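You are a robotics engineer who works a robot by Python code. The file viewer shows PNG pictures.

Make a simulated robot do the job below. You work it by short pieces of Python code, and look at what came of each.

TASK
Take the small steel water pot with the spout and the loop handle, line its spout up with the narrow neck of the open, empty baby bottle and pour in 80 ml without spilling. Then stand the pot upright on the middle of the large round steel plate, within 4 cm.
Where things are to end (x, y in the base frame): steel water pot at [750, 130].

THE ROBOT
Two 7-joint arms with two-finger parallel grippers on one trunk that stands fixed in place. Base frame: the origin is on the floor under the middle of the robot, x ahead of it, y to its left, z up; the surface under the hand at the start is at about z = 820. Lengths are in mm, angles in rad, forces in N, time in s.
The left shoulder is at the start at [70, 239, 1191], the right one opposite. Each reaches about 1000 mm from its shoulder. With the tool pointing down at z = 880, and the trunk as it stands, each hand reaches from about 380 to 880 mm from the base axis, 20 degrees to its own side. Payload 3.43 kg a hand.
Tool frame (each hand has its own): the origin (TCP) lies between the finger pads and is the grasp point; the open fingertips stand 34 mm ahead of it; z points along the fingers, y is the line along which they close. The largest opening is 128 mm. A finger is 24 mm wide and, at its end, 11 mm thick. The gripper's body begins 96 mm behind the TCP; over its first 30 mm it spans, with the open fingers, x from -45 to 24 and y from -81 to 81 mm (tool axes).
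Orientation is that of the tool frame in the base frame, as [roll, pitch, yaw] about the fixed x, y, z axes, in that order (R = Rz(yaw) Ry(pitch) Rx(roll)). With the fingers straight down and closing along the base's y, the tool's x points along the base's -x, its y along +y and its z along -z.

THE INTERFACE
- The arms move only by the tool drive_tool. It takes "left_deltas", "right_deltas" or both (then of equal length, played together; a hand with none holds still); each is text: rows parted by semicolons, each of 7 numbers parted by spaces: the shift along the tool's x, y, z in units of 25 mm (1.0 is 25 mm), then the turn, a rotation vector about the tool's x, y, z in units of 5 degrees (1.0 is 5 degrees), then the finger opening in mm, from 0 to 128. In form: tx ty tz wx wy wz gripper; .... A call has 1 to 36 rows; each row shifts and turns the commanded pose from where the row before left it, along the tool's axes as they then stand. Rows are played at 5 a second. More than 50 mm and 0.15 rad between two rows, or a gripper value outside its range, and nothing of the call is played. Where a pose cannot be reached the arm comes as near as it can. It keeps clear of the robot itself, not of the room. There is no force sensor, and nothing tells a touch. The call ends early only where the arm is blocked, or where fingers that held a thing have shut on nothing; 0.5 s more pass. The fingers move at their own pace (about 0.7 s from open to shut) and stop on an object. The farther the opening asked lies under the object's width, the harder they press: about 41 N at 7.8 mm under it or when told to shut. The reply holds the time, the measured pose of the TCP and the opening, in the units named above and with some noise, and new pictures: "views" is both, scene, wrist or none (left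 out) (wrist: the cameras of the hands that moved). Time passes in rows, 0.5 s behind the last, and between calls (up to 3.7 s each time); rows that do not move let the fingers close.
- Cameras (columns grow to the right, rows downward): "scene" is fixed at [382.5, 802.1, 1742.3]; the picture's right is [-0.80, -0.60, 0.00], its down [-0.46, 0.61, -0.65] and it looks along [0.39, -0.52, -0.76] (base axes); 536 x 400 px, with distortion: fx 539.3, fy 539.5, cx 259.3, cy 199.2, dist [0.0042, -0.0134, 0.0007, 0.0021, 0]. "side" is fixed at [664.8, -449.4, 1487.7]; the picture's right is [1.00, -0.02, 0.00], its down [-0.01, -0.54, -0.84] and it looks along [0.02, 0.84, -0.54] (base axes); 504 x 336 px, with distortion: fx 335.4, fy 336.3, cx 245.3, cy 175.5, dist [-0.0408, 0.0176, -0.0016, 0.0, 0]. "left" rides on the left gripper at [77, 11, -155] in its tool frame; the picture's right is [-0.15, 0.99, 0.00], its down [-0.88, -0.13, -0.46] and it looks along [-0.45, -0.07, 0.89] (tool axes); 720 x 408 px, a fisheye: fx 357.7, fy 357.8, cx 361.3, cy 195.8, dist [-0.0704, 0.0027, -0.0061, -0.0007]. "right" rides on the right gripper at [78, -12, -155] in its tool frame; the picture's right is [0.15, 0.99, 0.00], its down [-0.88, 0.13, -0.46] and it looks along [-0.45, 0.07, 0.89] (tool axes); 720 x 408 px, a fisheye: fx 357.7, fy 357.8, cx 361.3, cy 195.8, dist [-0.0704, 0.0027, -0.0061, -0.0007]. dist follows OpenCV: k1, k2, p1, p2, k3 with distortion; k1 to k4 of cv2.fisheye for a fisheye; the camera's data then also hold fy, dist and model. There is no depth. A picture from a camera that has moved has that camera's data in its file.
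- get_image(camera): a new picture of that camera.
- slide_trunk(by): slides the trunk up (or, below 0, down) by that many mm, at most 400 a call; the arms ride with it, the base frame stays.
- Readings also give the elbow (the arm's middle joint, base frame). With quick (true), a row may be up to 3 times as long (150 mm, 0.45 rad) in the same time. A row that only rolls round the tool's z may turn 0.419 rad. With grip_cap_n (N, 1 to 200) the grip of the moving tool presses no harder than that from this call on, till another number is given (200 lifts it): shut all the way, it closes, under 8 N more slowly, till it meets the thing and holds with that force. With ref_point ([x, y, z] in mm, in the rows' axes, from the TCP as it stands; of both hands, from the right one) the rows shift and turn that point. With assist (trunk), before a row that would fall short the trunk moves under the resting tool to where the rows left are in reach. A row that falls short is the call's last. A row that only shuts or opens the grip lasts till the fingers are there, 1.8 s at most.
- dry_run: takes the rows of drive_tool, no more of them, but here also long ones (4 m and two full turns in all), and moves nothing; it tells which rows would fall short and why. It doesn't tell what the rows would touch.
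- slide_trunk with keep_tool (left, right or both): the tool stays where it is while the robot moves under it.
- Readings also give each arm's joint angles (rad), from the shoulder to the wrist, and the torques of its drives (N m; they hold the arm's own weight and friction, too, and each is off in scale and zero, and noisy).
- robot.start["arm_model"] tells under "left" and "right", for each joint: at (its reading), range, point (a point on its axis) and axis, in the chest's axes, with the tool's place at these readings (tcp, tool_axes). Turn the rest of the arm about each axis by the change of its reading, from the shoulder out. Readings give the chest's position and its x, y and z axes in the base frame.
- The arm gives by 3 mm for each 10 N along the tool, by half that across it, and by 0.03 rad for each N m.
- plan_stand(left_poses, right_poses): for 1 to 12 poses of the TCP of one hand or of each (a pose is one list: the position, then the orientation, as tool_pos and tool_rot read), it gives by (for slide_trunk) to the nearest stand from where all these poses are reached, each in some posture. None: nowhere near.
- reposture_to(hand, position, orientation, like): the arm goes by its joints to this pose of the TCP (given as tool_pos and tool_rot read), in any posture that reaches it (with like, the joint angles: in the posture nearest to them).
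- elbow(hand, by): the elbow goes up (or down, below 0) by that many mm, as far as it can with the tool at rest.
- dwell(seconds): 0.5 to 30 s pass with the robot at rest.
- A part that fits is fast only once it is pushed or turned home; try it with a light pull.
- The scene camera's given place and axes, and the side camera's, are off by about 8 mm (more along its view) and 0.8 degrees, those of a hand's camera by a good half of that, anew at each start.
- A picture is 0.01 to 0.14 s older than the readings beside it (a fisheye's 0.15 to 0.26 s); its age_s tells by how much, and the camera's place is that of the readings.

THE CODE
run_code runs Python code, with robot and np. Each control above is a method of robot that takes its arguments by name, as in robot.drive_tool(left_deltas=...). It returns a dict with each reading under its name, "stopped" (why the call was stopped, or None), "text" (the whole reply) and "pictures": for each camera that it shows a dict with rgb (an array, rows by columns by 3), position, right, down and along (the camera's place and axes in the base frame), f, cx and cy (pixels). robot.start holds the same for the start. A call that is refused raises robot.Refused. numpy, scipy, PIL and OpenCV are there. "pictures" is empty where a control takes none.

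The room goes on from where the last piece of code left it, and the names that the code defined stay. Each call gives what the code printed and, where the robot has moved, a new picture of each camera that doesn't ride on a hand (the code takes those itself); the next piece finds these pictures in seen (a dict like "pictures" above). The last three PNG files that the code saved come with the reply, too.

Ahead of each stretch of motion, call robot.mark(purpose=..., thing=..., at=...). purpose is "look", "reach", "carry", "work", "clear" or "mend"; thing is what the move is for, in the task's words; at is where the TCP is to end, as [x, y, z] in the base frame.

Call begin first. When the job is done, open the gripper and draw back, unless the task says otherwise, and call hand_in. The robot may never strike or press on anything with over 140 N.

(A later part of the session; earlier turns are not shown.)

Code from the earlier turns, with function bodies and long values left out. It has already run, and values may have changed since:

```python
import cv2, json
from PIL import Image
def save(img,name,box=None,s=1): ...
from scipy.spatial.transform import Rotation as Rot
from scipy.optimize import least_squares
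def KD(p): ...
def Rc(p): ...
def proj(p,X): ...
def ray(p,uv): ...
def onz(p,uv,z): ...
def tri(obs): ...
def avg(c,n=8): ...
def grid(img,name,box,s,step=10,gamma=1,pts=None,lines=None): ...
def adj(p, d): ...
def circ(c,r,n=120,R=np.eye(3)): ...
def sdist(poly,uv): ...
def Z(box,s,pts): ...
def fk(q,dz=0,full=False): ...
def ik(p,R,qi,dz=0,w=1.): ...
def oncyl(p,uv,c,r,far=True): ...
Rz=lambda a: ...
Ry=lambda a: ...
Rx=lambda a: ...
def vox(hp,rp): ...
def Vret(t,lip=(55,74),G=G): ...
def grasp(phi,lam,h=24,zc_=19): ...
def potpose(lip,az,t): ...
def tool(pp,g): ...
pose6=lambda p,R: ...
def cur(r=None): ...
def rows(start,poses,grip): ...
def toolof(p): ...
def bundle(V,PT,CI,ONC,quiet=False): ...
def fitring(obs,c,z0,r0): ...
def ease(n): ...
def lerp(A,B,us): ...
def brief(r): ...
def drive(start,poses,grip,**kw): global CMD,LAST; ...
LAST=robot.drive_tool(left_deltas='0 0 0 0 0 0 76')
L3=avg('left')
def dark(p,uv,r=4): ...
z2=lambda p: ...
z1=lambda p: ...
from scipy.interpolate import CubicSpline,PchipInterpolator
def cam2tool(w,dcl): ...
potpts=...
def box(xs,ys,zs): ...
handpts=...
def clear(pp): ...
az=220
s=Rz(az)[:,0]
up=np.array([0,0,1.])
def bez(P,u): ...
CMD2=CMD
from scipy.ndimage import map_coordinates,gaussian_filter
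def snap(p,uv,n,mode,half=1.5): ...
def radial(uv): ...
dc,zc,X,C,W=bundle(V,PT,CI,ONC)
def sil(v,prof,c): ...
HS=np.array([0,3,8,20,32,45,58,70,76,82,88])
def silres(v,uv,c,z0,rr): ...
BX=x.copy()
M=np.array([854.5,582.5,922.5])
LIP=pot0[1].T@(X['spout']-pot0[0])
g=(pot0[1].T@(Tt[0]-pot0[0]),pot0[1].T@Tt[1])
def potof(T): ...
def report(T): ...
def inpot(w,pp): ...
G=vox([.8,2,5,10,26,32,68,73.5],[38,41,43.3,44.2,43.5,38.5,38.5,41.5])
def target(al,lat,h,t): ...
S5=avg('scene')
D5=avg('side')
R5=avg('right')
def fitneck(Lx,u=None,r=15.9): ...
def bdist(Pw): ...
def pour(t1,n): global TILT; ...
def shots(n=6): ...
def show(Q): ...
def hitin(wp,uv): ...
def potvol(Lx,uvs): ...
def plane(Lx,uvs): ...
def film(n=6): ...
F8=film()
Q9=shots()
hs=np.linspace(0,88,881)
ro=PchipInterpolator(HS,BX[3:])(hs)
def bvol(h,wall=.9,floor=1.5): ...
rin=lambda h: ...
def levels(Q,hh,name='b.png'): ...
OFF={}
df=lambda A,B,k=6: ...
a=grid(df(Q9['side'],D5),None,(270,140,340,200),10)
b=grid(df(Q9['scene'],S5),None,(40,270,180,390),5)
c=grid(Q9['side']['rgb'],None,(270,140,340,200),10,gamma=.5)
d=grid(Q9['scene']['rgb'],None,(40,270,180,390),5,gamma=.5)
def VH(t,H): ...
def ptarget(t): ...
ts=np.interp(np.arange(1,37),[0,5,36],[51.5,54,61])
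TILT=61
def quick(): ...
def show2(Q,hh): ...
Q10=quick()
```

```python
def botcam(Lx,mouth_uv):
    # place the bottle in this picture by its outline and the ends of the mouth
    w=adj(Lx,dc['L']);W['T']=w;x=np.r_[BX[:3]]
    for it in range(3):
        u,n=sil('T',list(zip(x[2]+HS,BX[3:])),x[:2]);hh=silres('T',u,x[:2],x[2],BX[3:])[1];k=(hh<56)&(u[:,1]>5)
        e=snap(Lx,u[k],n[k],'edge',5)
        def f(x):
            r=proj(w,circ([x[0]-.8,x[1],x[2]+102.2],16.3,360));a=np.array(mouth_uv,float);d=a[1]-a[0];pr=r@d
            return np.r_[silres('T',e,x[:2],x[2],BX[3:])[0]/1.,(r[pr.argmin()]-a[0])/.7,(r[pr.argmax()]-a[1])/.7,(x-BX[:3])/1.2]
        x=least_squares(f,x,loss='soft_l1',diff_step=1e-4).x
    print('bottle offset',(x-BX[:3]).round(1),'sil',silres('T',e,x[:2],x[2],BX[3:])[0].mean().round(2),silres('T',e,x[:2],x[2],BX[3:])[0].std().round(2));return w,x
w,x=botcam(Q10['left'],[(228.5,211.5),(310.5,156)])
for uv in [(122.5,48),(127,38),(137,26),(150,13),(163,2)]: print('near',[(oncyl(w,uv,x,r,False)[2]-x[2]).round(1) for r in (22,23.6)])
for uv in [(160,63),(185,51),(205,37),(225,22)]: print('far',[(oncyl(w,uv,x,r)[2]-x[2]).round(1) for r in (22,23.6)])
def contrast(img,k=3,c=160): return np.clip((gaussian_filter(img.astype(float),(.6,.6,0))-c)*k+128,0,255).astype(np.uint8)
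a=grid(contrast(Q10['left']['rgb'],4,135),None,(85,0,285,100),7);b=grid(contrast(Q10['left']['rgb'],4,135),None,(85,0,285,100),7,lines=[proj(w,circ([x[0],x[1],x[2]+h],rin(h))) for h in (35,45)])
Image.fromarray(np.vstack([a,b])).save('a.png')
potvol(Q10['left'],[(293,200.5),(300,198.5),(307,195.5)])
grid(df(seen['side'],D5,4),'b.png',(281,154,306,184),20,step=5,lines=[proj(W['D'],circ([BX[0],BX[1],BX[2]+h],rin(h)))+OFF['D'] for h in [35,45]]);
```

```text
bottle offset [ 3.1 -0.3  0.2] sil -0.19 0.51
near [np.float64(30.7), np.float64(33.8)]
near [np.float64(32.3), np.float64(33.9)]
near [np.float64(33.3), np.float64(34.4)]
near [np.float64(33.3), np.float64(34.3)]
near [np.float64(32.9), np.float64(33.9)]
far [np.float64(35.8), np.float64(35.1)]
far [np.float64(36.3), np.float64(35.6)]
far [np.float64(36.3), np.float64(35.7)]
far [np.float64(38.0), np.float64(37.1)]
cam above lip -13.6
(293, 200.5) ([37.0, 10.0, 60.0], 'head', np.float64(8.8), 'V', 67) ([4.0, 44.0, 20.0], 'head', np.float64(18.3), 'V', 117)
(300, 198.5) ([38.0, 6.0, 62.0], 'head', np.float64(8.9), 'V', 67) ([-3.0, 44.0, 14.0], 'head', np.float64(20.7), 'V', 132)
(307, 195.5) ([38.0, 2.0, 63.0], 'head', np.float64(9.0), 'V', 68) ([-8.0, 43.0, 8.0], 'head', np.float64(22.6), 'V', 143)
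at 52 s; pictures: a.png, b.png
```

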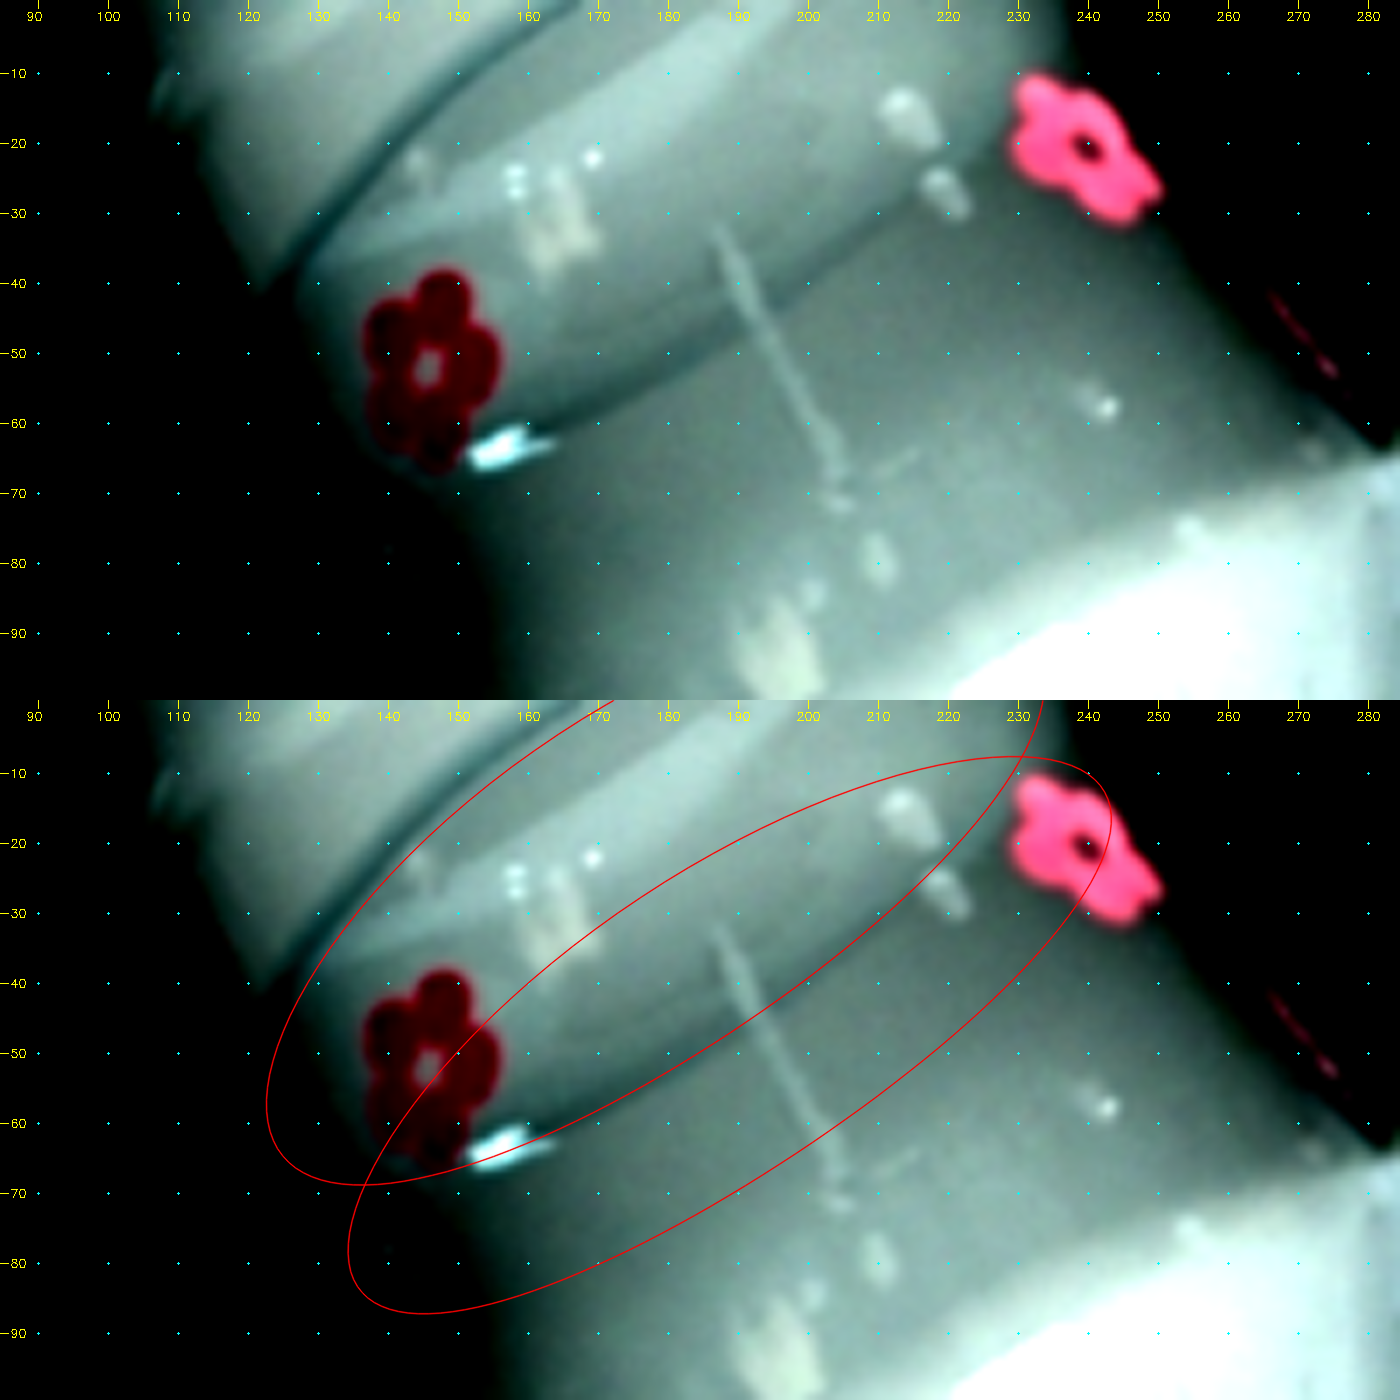

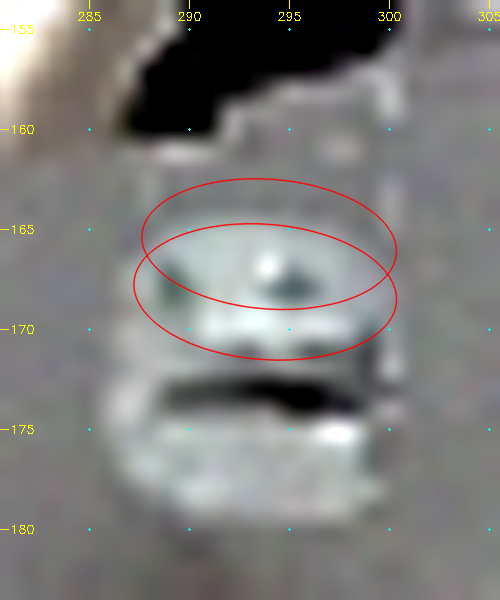

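```python
xb=x.copy()
def flower(Lx):
    im=Lx['rgb'].astype(float);m=((im[...,0]-im[...,1])>18).astype(np.uint8);m[120:]=0;m[:,215:]=0
    n,lab,st,ce=cv2.connectedComponentsWithStats(m);i=1+st[1:,4].argmax();return ce[i]
w10=adj(Q10['left'],dc['L']);FL=oncyl(w10,flower(Q10['left']),xb,23.6,False)-xb;print(flower(Q10['left']),FL)
def level(Lx,lo=30,hi=54):
    w=adj(Lx,dc['L']);d=ray(w,flower(Lx));e=xb+FL-w['position'];x=xb+(d*(e@d)-e)
    im=Lx['rgb'].astype(float);red=cv2.dilate(((im[...,0]-im[...,1])>5).astype(np.uint8),np.ones((3,3)))
    gI=gaussian_filter(im.mean(2),.7);gI[red>0]=np.nan
    a0=np.arctan2(*(w['position']-x)[1::-1]);aa=a0+np.radians(np.arange(-30,62,2.));hh=np.arange(lo-2,hi+2,.1)
    I=np.array([map_coordinates(gI,proj(w,x+np.c_[rin(h)*np.cos(aa),rin(h)*np.sin(aa),h+0*aa]).T[::-1],order=1,cval=np.nan) for h in hh])
    k=13;Rg_=(I[:-2*k]+I[2*k:])/2-I[k:-k];sc=np.nansum(np.clip(Rg_,-12,12),1)/np.maximum((~np.isnan(Rg_)).sum(1),12)
    i=sc.argmax();return hh[k+i]+.7,sc[i],w,x
h,sc,_,_=level(Q10['left']);print(h,sc,bvol(h))
back=[target(np.interp(t,[40,55,66],[-6,-3,-3]),0,np.interp(t,[40,50,66],[18,13,9]),t) for t in np.linspace(61,40,8)]
print([(t,clear(potpose(M+hh*up+a*s,az,t))) for a,hh,t in [(-2,7,64),(-2,11,50)]])
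```

```text
[146.08484848  51.70606061] [-19.2112112  -13.70727414  44.89183438]
34.500000000000085 9.703031593340118 61.697687682126606
[(64, (np.float64(6.4), np.float64(13.7))), (50, (np.float64(6.5), np.float64(16.5)))]
at 52 s; pictures: none, as the robot has not moved
```

```python
def ptarget(t): return target(-3,-.3,np.interp(t,[61,62],[7.5,8.5]),t)
LOG=[]
def step(ts):
    global CMD,LAST,TILT
    ps=[ptarget(t) for t in ts];LAST=robot.drive_tool(left_deltas=rows(CMD,ps,76),views='wrist');CMD=ps[-1];TILT=ts[-1]
    Lx=LAST['pictures']['left'];h,sc,_,_=level(Lx);LOG.append((LAST['clock'],TILT,h,sc,bvol(h),Lx));print(np.round(LOG[-1][:5],1));return bvol(h),sc
try:
    v,sc=step(np.linspace(61,62.8,7)[1:])
    while v<75.5 and sc>3 and TILT<66.5:
        n=int(np.clip((77-v)/3.2/.2-4,2,10))
        v,sc=step(np.linspace(TILT,TILT+.75*(n*.2+.8),n+1)[1:])
finally:
    Tb=target(-3,-.3,13.5,48)
    ps=lerp(CMD,Tb,[.12,.3,.5,.68,.83,.94,1]);LAST=robot.drive_tool(left_deltas=rows(CMD,ps,76));CMD=ps[-1];TILT=48;brief(LAST)
Q11=quick();show2(Q11,[35,45])
h,sc,w,x=level(Q11['left']);print(h,sc,bvol(h))
grid(LOG[-1][5]['rgb'],'c.png',(70,0,350,240),5,step=10,gamma=.8);
```

```text
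[57.1 62.8 41.7  9.2 73.9]
[58.1 63.7 42.8  9.3 75.7]
{'stopped': None, 'clock': 60.4, 'left_tool_pos': [897.7, 622.8, 947.1], 'left_tool_rot': [2.434, 1.054, 2.894], 'left_gripper_width': 90.8, 'left_joint angles': [1.255, 0.824, -1.395, 0.991, 0.251, -0.696, 1.012], 'left_joint torques': [28.47, 6.31, 5.51, 0.62, -0.83, 0.41, -0.2], 'left_elbow': [372.9, 531.8, 1099.8], 'chest position': [6.7, 2.2, 1190.8]}
lip along/lat/height -3.4 0.2 11.3 tilt 47.8 side roll -0.12
44.50000000000023 7.101944342523017 78.40877790524206
at 60 s; pictures: scene, side, a.png, b.png, c.png
```

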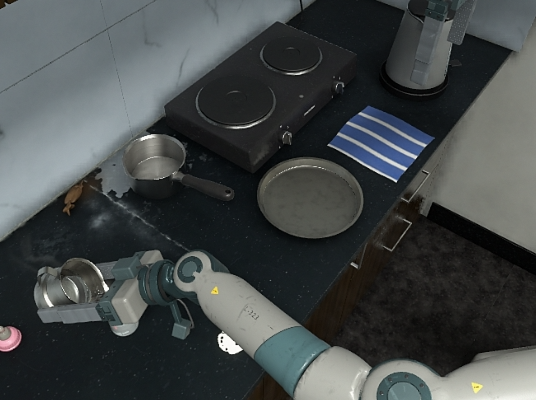

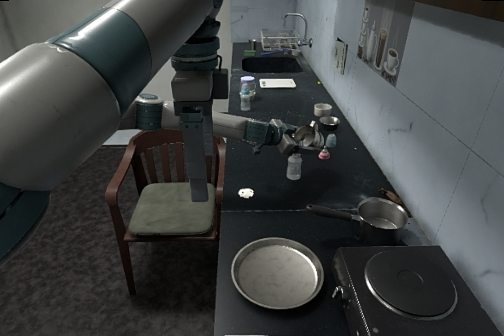

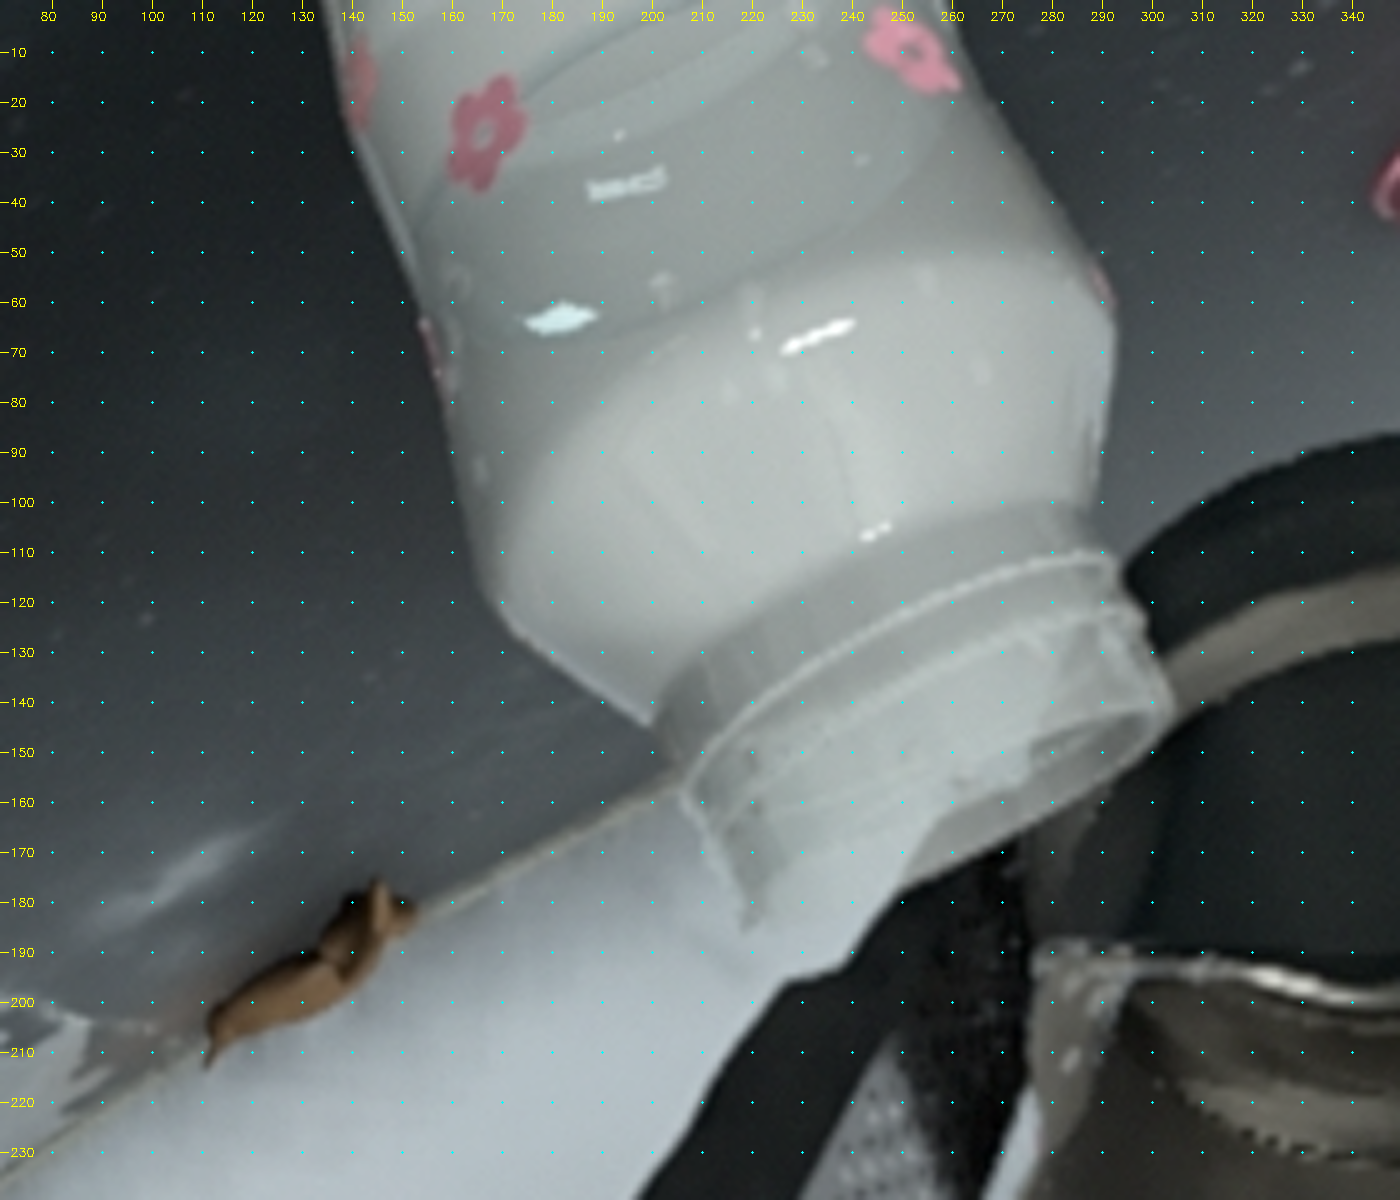

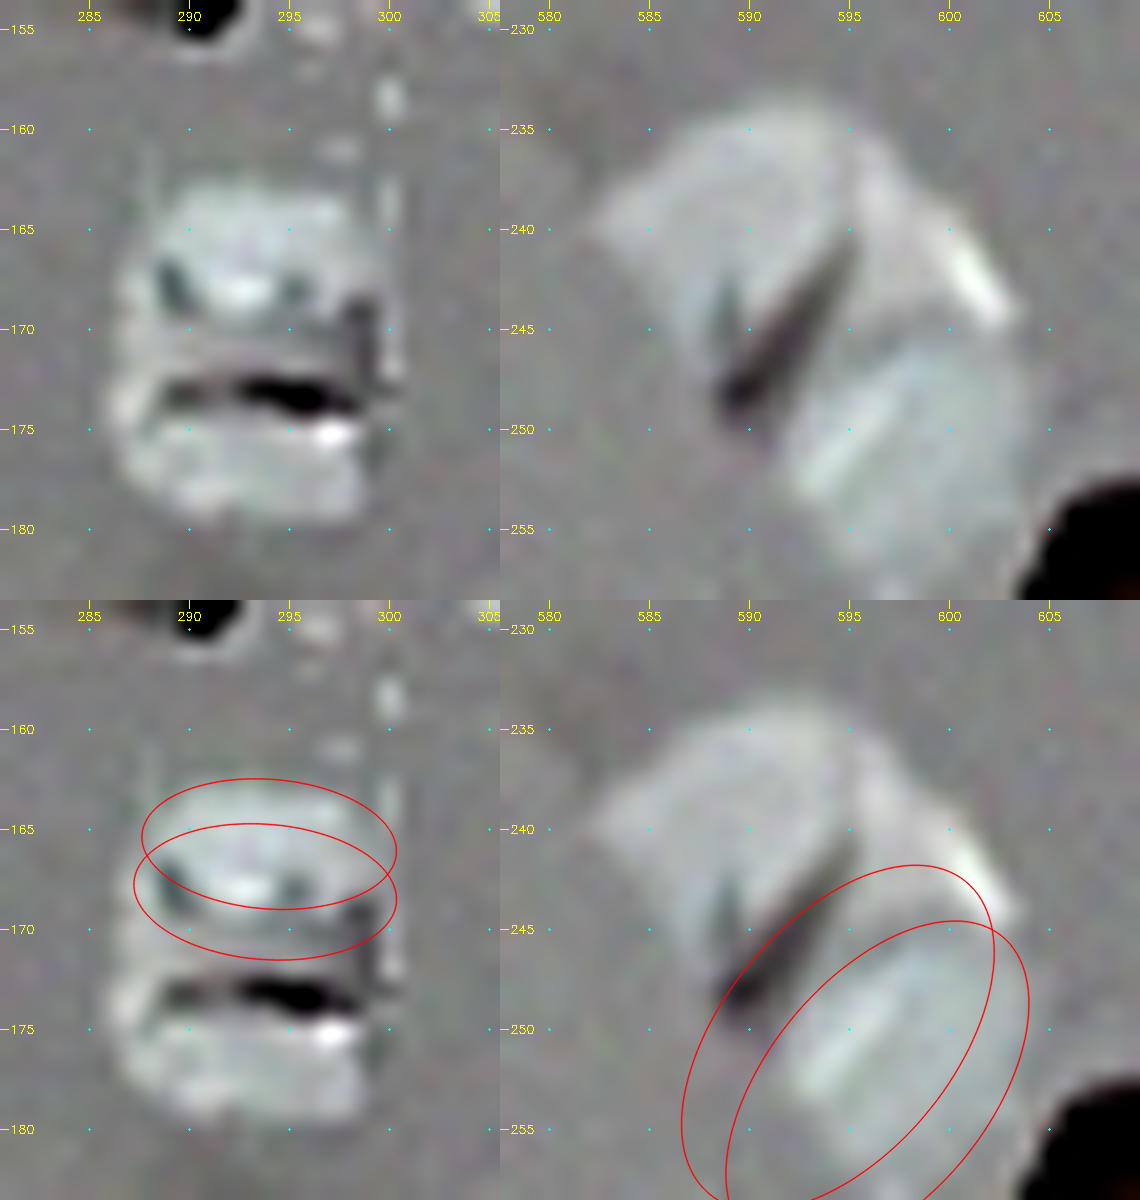

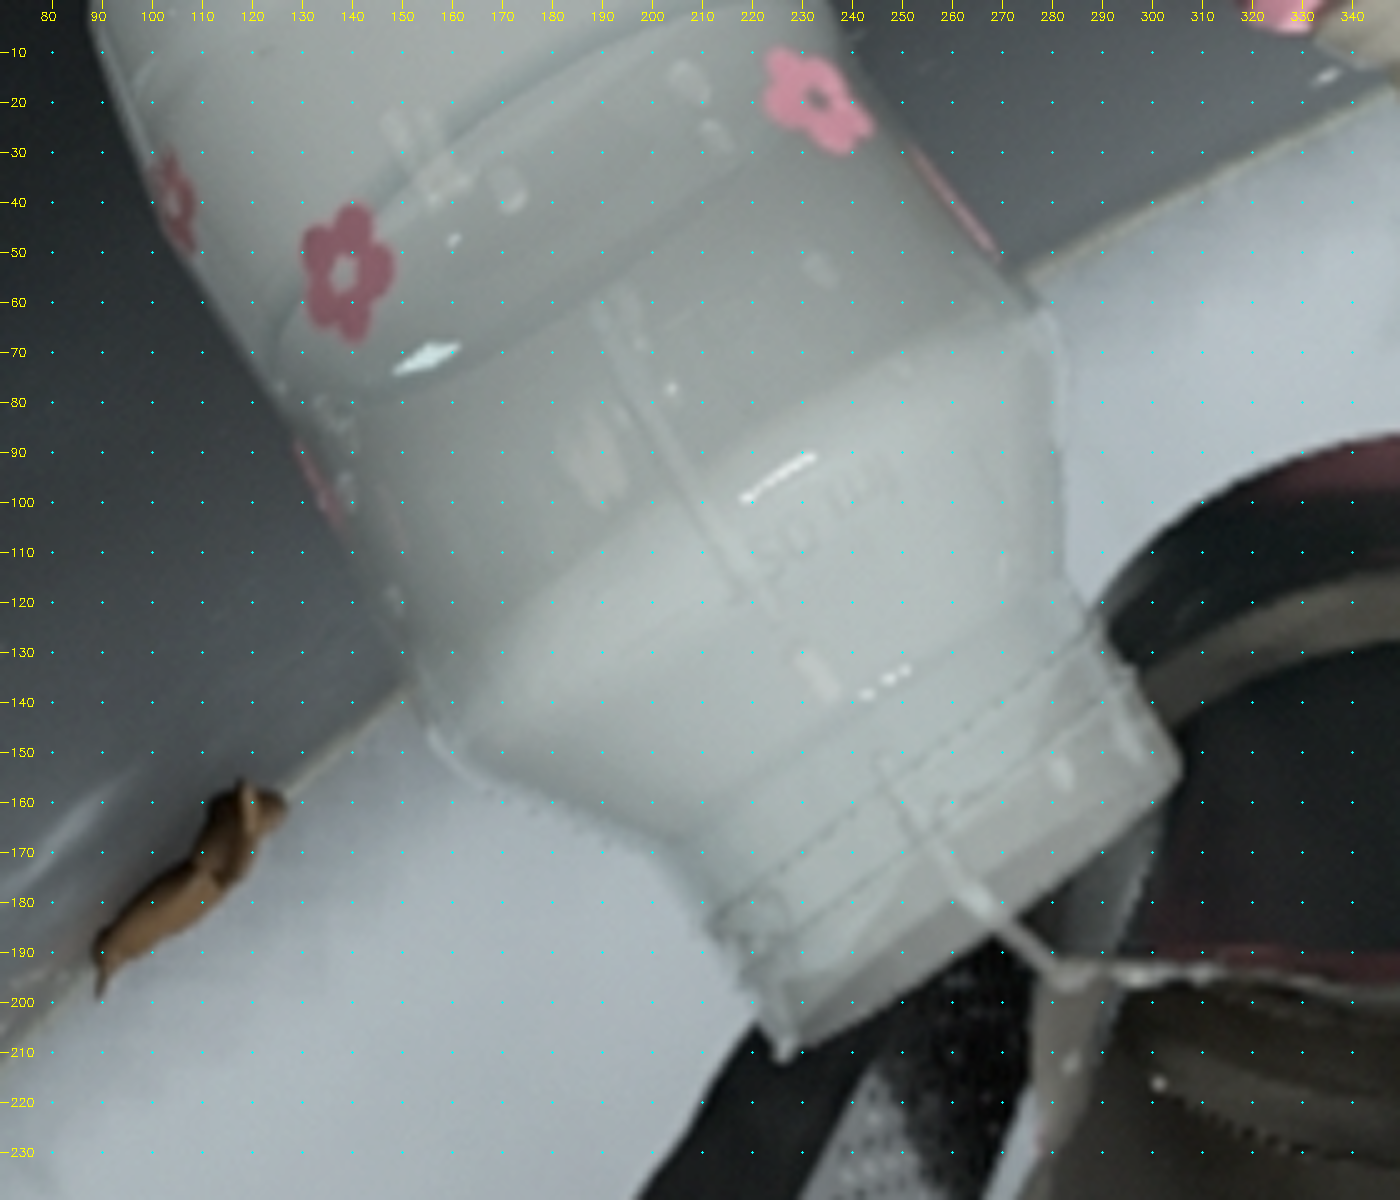

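```python
potvol(LOG[-1][5],[(294,196.3),(299,194.8)])
def unwrap(Lx):
    h,sc,w,x=level(Lx);a0=np.arctan2(*(w['position']-x)[1::-1])+np.pi
    aa=a0+np.radians(np.arange(-80,80,.35));hh=np.arange(95,30,-.14)
    gI=Lx['rgb'].astype(float).mean(2);gI=gaussian_filter(gI,.5)-gaussian_filter(gI,3)
    return np.array([map_coordinates(gI,proj(w,x+np.c_[(rin(k)+.9)*np.cos(aa),(rin(k)+.9)*np.sin(aa),k+0*aa]).T[::-1],order=3) for k in hh])
U_=[unwrap(l) for l in [Q10['left'],LOG[0][5],LOG[1][5]]]
Image.fromarray(np.clip(128+22*np.hstack(U_),0,255).astype(np.uint8)).save('a.png')
# plate floor
pl=C['plate'][:3]
print(fitring({'S':Z((200,90),6,[(635,456),(520,478),(720,466),(440,525),(850,525),(925,610)]),'D':Z((205,190),8,[(640,455),(760,500),(860,590),(892,700),(380,482)]),'R':Z((190,40),3,[(660,544),(570,520),(515,470),(750,520),(835,430),(835,320),(740,225)])},pl,823,100))
print(pl)
```

```text
cam above lip -18.3
(294, 196.3) ([37.0, 10.0, 58.0], 'head', np.float64(8.8), 'V', 55) ([3.0, 44.0, 16.0], 'head', np.float64(20.6), 'V', 116)
(299, 194.8) ([38.0, 6.0, 60.0], 'head', np.float64(8.8), 'V', 55) ([-2.0, 44.0, 12.0], 'head', np.float64(22.6), 'V', 127)
(array([822. , 102.1]), array([ 0.3,  0.3,  0.1,  0.5,  0. ,  0.7, -0.2, -0.1, -0.1, -1.2,  0.6, -0.5, -0.9, -0.5, -0.6,  0.9,  0.4,  0.4]))
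[747.75435632 129.00920703 839.71918117]
at 60 s; pictures: a.png
```

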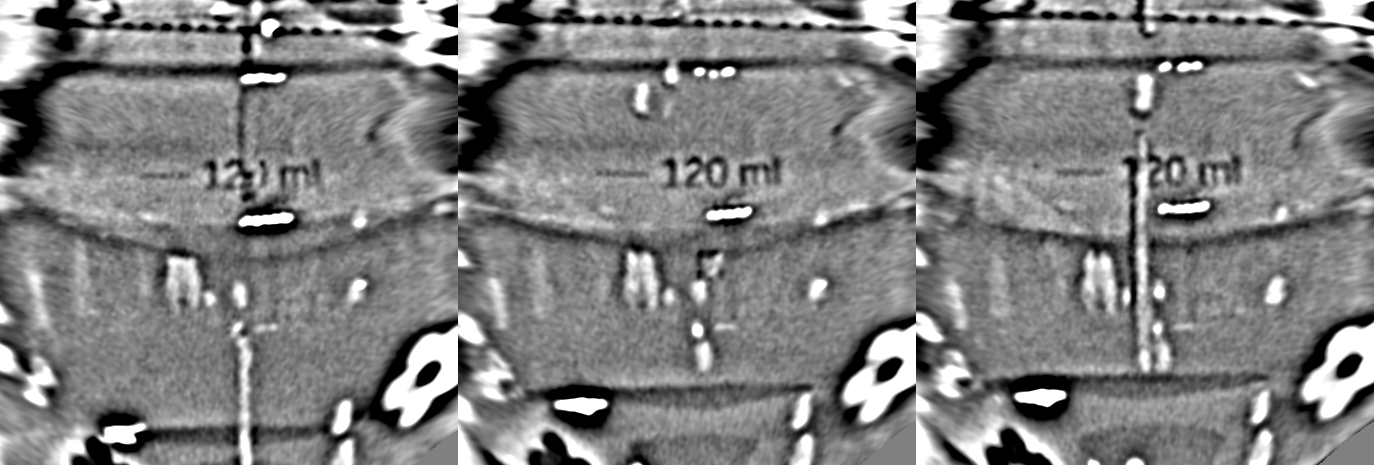

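```python
print(bvol(70.8))
a=grid(L3['rgb'],None,(250,75,470,305),3,gamma=.6);b=grid(Q11['left']['rgb'],None,(250,75,470,305),3,gamma=.6)
Image.fromarray(np.hstack([a,b])).save('a.png')
ppA=potof(CMD);ppG=potof(CMD2)   # pot frames as commanded: now, and standing on the counter
dyaw=-60
b0=ppA[0];b1=np.array([749.5,129.5,ppG[0][2]+1.3]);print(b0,b1,ppG[0])
Rend=Rz(dyaw)@ppG[1]
ctrl=[b0,b0+[0,-2,55],[905,590,1035],[770,400,950],[750,190,965],[749.5,129.5,900],b1]
uu=np.linspace(0,1,500);cv=np.array([bez(ctrl,u) for u in uu]);al=np.r_[0,np.cumsum(np.linalg.norm(np.diff(cv,axis=0),axis=1))];print(al[-1])
wv=Rot.from_matrix(ppG[1]@ppA[1].T).as_rotvec();sm=lambda k:(lambda c:c*c*(3-2*c))(np.clip(k,0,1))
from scipy.spatial.distance import cdist
sauce=np.linspace([845,281,912],[1000,262,890],20);rf=box([591,615],[-52,98],np.linspace(1190,1330,8))
N=32;poses=[];q=np.array(LAST['left_joint angles'])
for i,e in enumerate(ease(N)):
    b=bez(ctrl,np.interp(e*al[-1],al,uu));u=(i+1)/N
    pp=(b,Rz(dyaw*sm((u-.28)/.62))@Rot.from_rotvec(wv*sm(u/.62)).as_matrix()@ppA[1]);T=tool(pp,g);poses.append(T);q,er=ik(*T,q);J=fk(q,0,True)[2]
    allp=np.vstack([potpts@pp[1].T+pp[0],handpts@T[1].T+T[0]])
    print(b.round(),np.degrees(np.arccos(pp[1][2,2])).round(),[float(c) for c in clear(pp)],'sauce',round(cdist(allp,sauce).min()-14),'rh',round(cdist(np.vstack([np.linspace(J[3],J[5],10),np.linspace(J[5],T[0],8)]),rf).min()),round(np.linalg.norm(J[5]-J[1])),q.round(2))
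print(robot.dry_run(left_deltas=rows(CMD,poses,76))['text'])
```

```text
122.45823463390634
[928.84996195 643.44604516 926.10336525] [749.5        129.5        822.13324452] [684.18037214 404.77983634 820.83324452]
639.8355814427757
[929. 643. 928.] 48.0 [9.5, 20.0] sauce 207 rh 441 712 [ 1.26  0.81 -1.4   0.95  0.27 -0.67  1.  ]
[929. 643. 932.] 47.0 [15.0, 25.0] sauce 208 rh 439 712 [ 1.28  0.81 -1.4   0.95  0.32 -0.67  0.96]
[928. 642. 940.] 45.0 [23.5, 32.9] sauce 210 rh 437 711 [ 1.3   0.81 -1.41  0.95  0.39 -0.69  0.91]
[926. 638. 949.] 43.0 [25.9, 42.8] sauce 213 rh 433 709 [ 1.33  0.82 -1.41  0.97  0.47 -0.72  0.84]
[922. 631. 960.] 40.0 [28.8, 52.4] sauce 214 rh 427 705 [ 1.36  0.82 -1.42  0.99  0.56 -0.77  0.78]
[916. 619. 969.] 38.0 [25.8, 59.5] sauce 214 rh 419 700 [ 1.39  0.83 -1.41  1.03  0.63 -0.83  0.73]
[908. 604. 976.] 34.0 [28.1, 63.5] sauce 211 rh 409 693 [ 1.42  0.84 -1.41  1.07  0.7  -0.9   0.7 ]
[898. 586. 981.] 31.0 [34.9, 68.6] sauce 205 rh 398 687 [ 1.44  0.84 -1.4   1.11  0.76 -0.98  0.68]
[888. 565. 984.] 27.0 [43.1, 72.2] sauce 199 rh 385 680 [ 1.46  0.84 -1.4   1.15  0.82 -1.05  0.67]
[877. 543. 985.] 24.0 [53.8, 72.1] sauce 190 rh 371 673 [ 1.47  0.84 -1.39  1.19  0.88 -1.12  0.66]
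[865. 518. 984.] 20.0 [63.4, 71.5] sauce 169 rh 358 666 [ 1.48  0.84 -1.38  1.22  0.94 -1.17  0.65]
[853. 493. 982.] 17.0 [71.6, 73.8] sauce 144 rh 346 659 [ 1.49  0.84 -1.37  1.26  1.   -1.22  0.63]
[841. 466. 980.] 13.0 [83.9, 80.6] sauce 119 rh 333 653 [ 1.49  0.83 -1.36  1.29  1.07 -1.26  0.61]
[830. 438. 976.] 10.0 [102.4, 94.7] sauce 96 rh 320 647 [ 1.49  0.83 -1.36  1.32  1.13 -1.29  0.58]
[818. 409. 972.] 7.0 [125.6, 114.1] sauce 78 rh 305 642 [ 1.49  0.81 -1.35  1.35  1.18 -1.32  0.54]
[808. 380. 967.] 5.0 [151.9, 136.7] sauce 65 rh 289 636 [ 1.49  0.8  -1.35  1.37  1.23 -1.34  0.51]
[798. 351. 962.] 3.0 [177.9, 162.0] sauce 49 rh 272 631 [ 1.48  0.78 -1.34  1.39  1.27 -1.35  0.48]
[788. 322. 955.] 1.0 [204.6, 186.4] sauce 36 rh 253 626 [ 1.48  0.76 -1.34  1.42  1.3  -1.36  0.44]
[780. 293. 949.] 0.0 [231.7, 211.9] sauce 28 rh 233 621 [ 1.47  0.74 -1.35  1.44  1.32 -1.36  0.41]
[773. 266. 941.] 0.0 [258.4, 237.7] sauce 26 rh 213 614 [ 1.46  0.72 -1.35  1.47  1.33 -1.35  0.38]
[766. 239. 933.] 0.0 [284.1, 263.2] sauce 33 rh 193 609 [ 1.44  0.7  -1.35  1.49  1.33 -1.33  0.35]
[761. 215. 923.] 0.0 [308.4, 287.8] sauce 34 rh 176 606 [ 1.43  0.67 -1.36  1.5   1.34 -1.32  0.31]
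[757. 192. 913.] 0.0 [330.5, 309.7] sauce 44 rh 160 606 [ 1.42  0.65 -1.37  1.51  1.34 -1.3   0.27]
[754. 173. 901.] 0.0 [350.2, 321.1] sauce 60 rh 149 606 [ 1.4   0.62 -1.37  1.5   1.34 -1.29  0.23]
[752. 156. 887.] 0.0 [366.3, 329.5] sauce 74 rh 142 609 [ 1.38  0.6  -1.38  1.49  1.34 -1.27  0.19]
[750. 144. 873.] 0.0 [378.4, 335.3] sauce 83 rh 141 612 [ 1.37  0.58 -1.39  1.48  1.34 -1.25  0.15]
[750. 137. 859.] 0.0 [386.1, 338.3] sauce 88 rh 143 615 [ 1.35  0.57 -1.39  1.47  1.34 -1.23  0.11]
[750. 132. 846.] 0.0 [390.3, 339.3] sauce 91 rh 148 618 [ 1.33  0.56 -1.4   1.45  1.33 -1.21  0.09]
[750. 130. 836.] 0.0 [392.2, 339.2] sauce 92 rh 154 620 [ 1.32  0.55 -1.4   1.45  1.32 -1.19  0.08]
[750. 130. 828.] 0.0 [392.9, 338.4] sauce 90 rh 158 621 [ 1.31  0.55 -1.41  1.44  1.32 -1.18  0.08]
[750. 130. 824.] 0.0 [393.0, 337.5] sauce 88 rh 161 622 [ 1.3   0.55 -1.41  1.44  1.31 -1.18  0.08]
[750. 130. 822.] 0.0 [393.0, 337.2] sauce 88 rh 162 622 [ 1.3   0.55 -1.41  1.43  1.31 -1.17  0.08]
every row is in reach
at 60 s; pictures: scene, side, a.png
```

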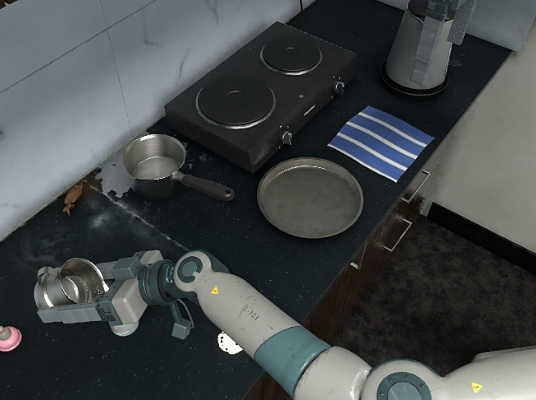

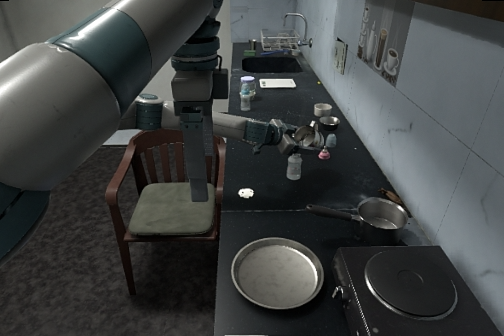

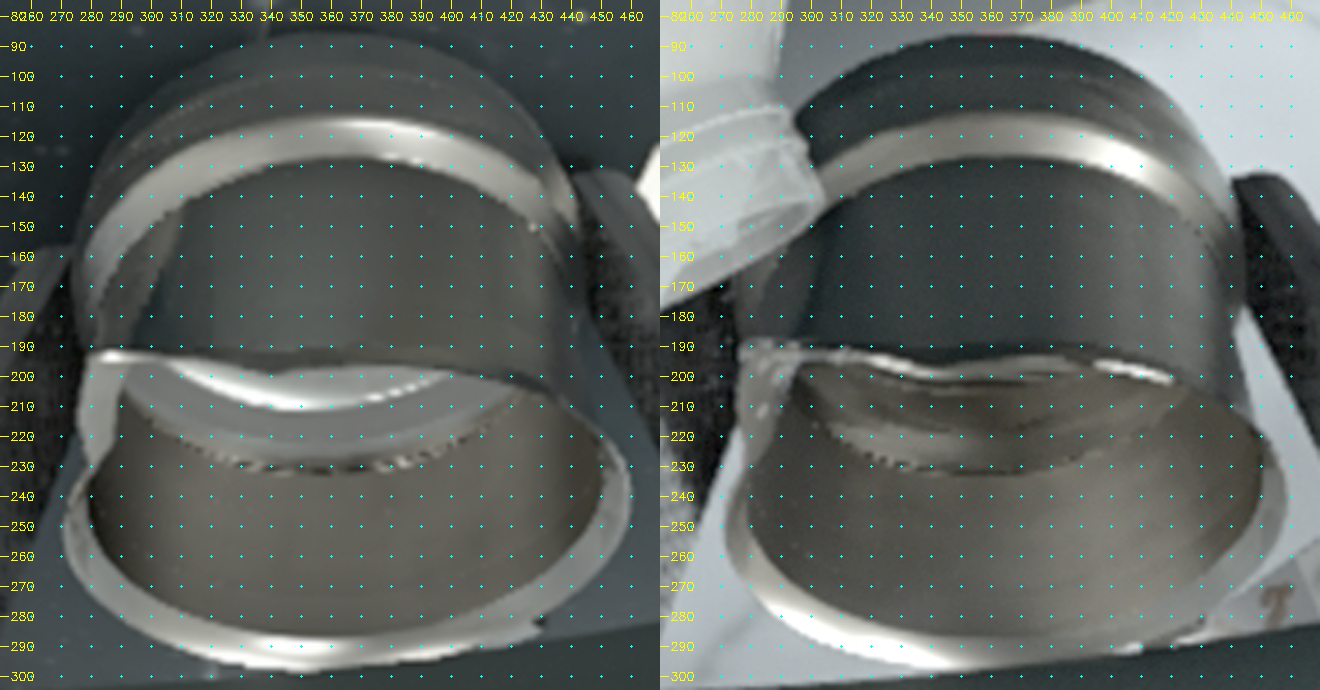

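```python
ctrl=[b0,b0+[0,-2,58],[908,592,1035],[745,400,955],[735,190,965],[749.5,129.5,900],b1]
cv=np.array([bez(ctrl,u) for u in uu]);al=np.r_[0,np.cumsum(np.linalg.norm(np.diff(cv,axis=0),axis=1))]
poses=[];chk=[];q=np.array(LAST['left_joint angles'])
for i,e in enumerate(ease(N)):
    b=bez(ctrl,np.interp(e*al[-1],al,uu));u=(i+1)/N
    pp=(b,Rz(dyaw*sm((u-.28)/.62))@Rot.from_rotvec(wv*sm(u/.62)).as_matrix()@ppA[1]);T=tool(pp,g);poses.append(T);q,er=ik(*T,q);J=fk(q,0,True)[2]
    allp=np.vstack([potpts@pp[1].T+pp[0],handpts@T[1].T+T[0]])
    chk.append([min(clear(pp)),cdist(allp,sauce).min()-14,cdist(np.linspace(J[3],J[5],10),rf).min()])
m=np.min(chk[2:],0);print(m);assert (m>[18,28,130]).all()
robot.mark(purpose='carry',thing='steel water pot, to the middle of the large round steel plate',at=[float(v) for v in poses[-1][0]])
drive(CMD,poses,76)
Q12=shots(3);w=adj(Q12['left'],dc['L']);print(potof(cam2tool(w,dc['L']))[0])
grid(Q12['left']['rgb'],'a.png',(0,0,720,408),2,step=20,gamma=.7,lines=[proj(w,circ(pl,115.3)),proj(w,circ([pl[0],pl[1],822],102))])
grid(Q12['left']['rgb'],'b.png',(240,75,480,310),5,gamma=.65);
grid(Q12['scene']['rgb'],'c.png',(60,260,200,370),8,gamma=.65);
```

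```text
[ 23.7         34.28351811 139.53762482]
{'stopped': None, 'clock': 67.1, 'left_tool_pos': [743.3, 133.9, 866.5], 'left_tool_rot': [-3.138, 0.381, 2.353], 'left_gripper_width': 90.8, 'left_joint angles': [1.306, 0.553, -1.405, 1.457, 1.307, -1.187, 0.103], 'left_joint torques': [25.61, 0.85, 5.38, 0.83, -0.03, 0.34, -0.24], 'left_elbow': [439.5, 437.0, 1097.5], 'chest position': [5.5, 1.5, 1190.8]}
err [ 0.3 -2.2  2.8] [-0.01  0.26  0.34]
[749.44295067 126.77881992 826.41584472]
at 67 s; pictures: scene, side, a.png, b.png, c.png
```

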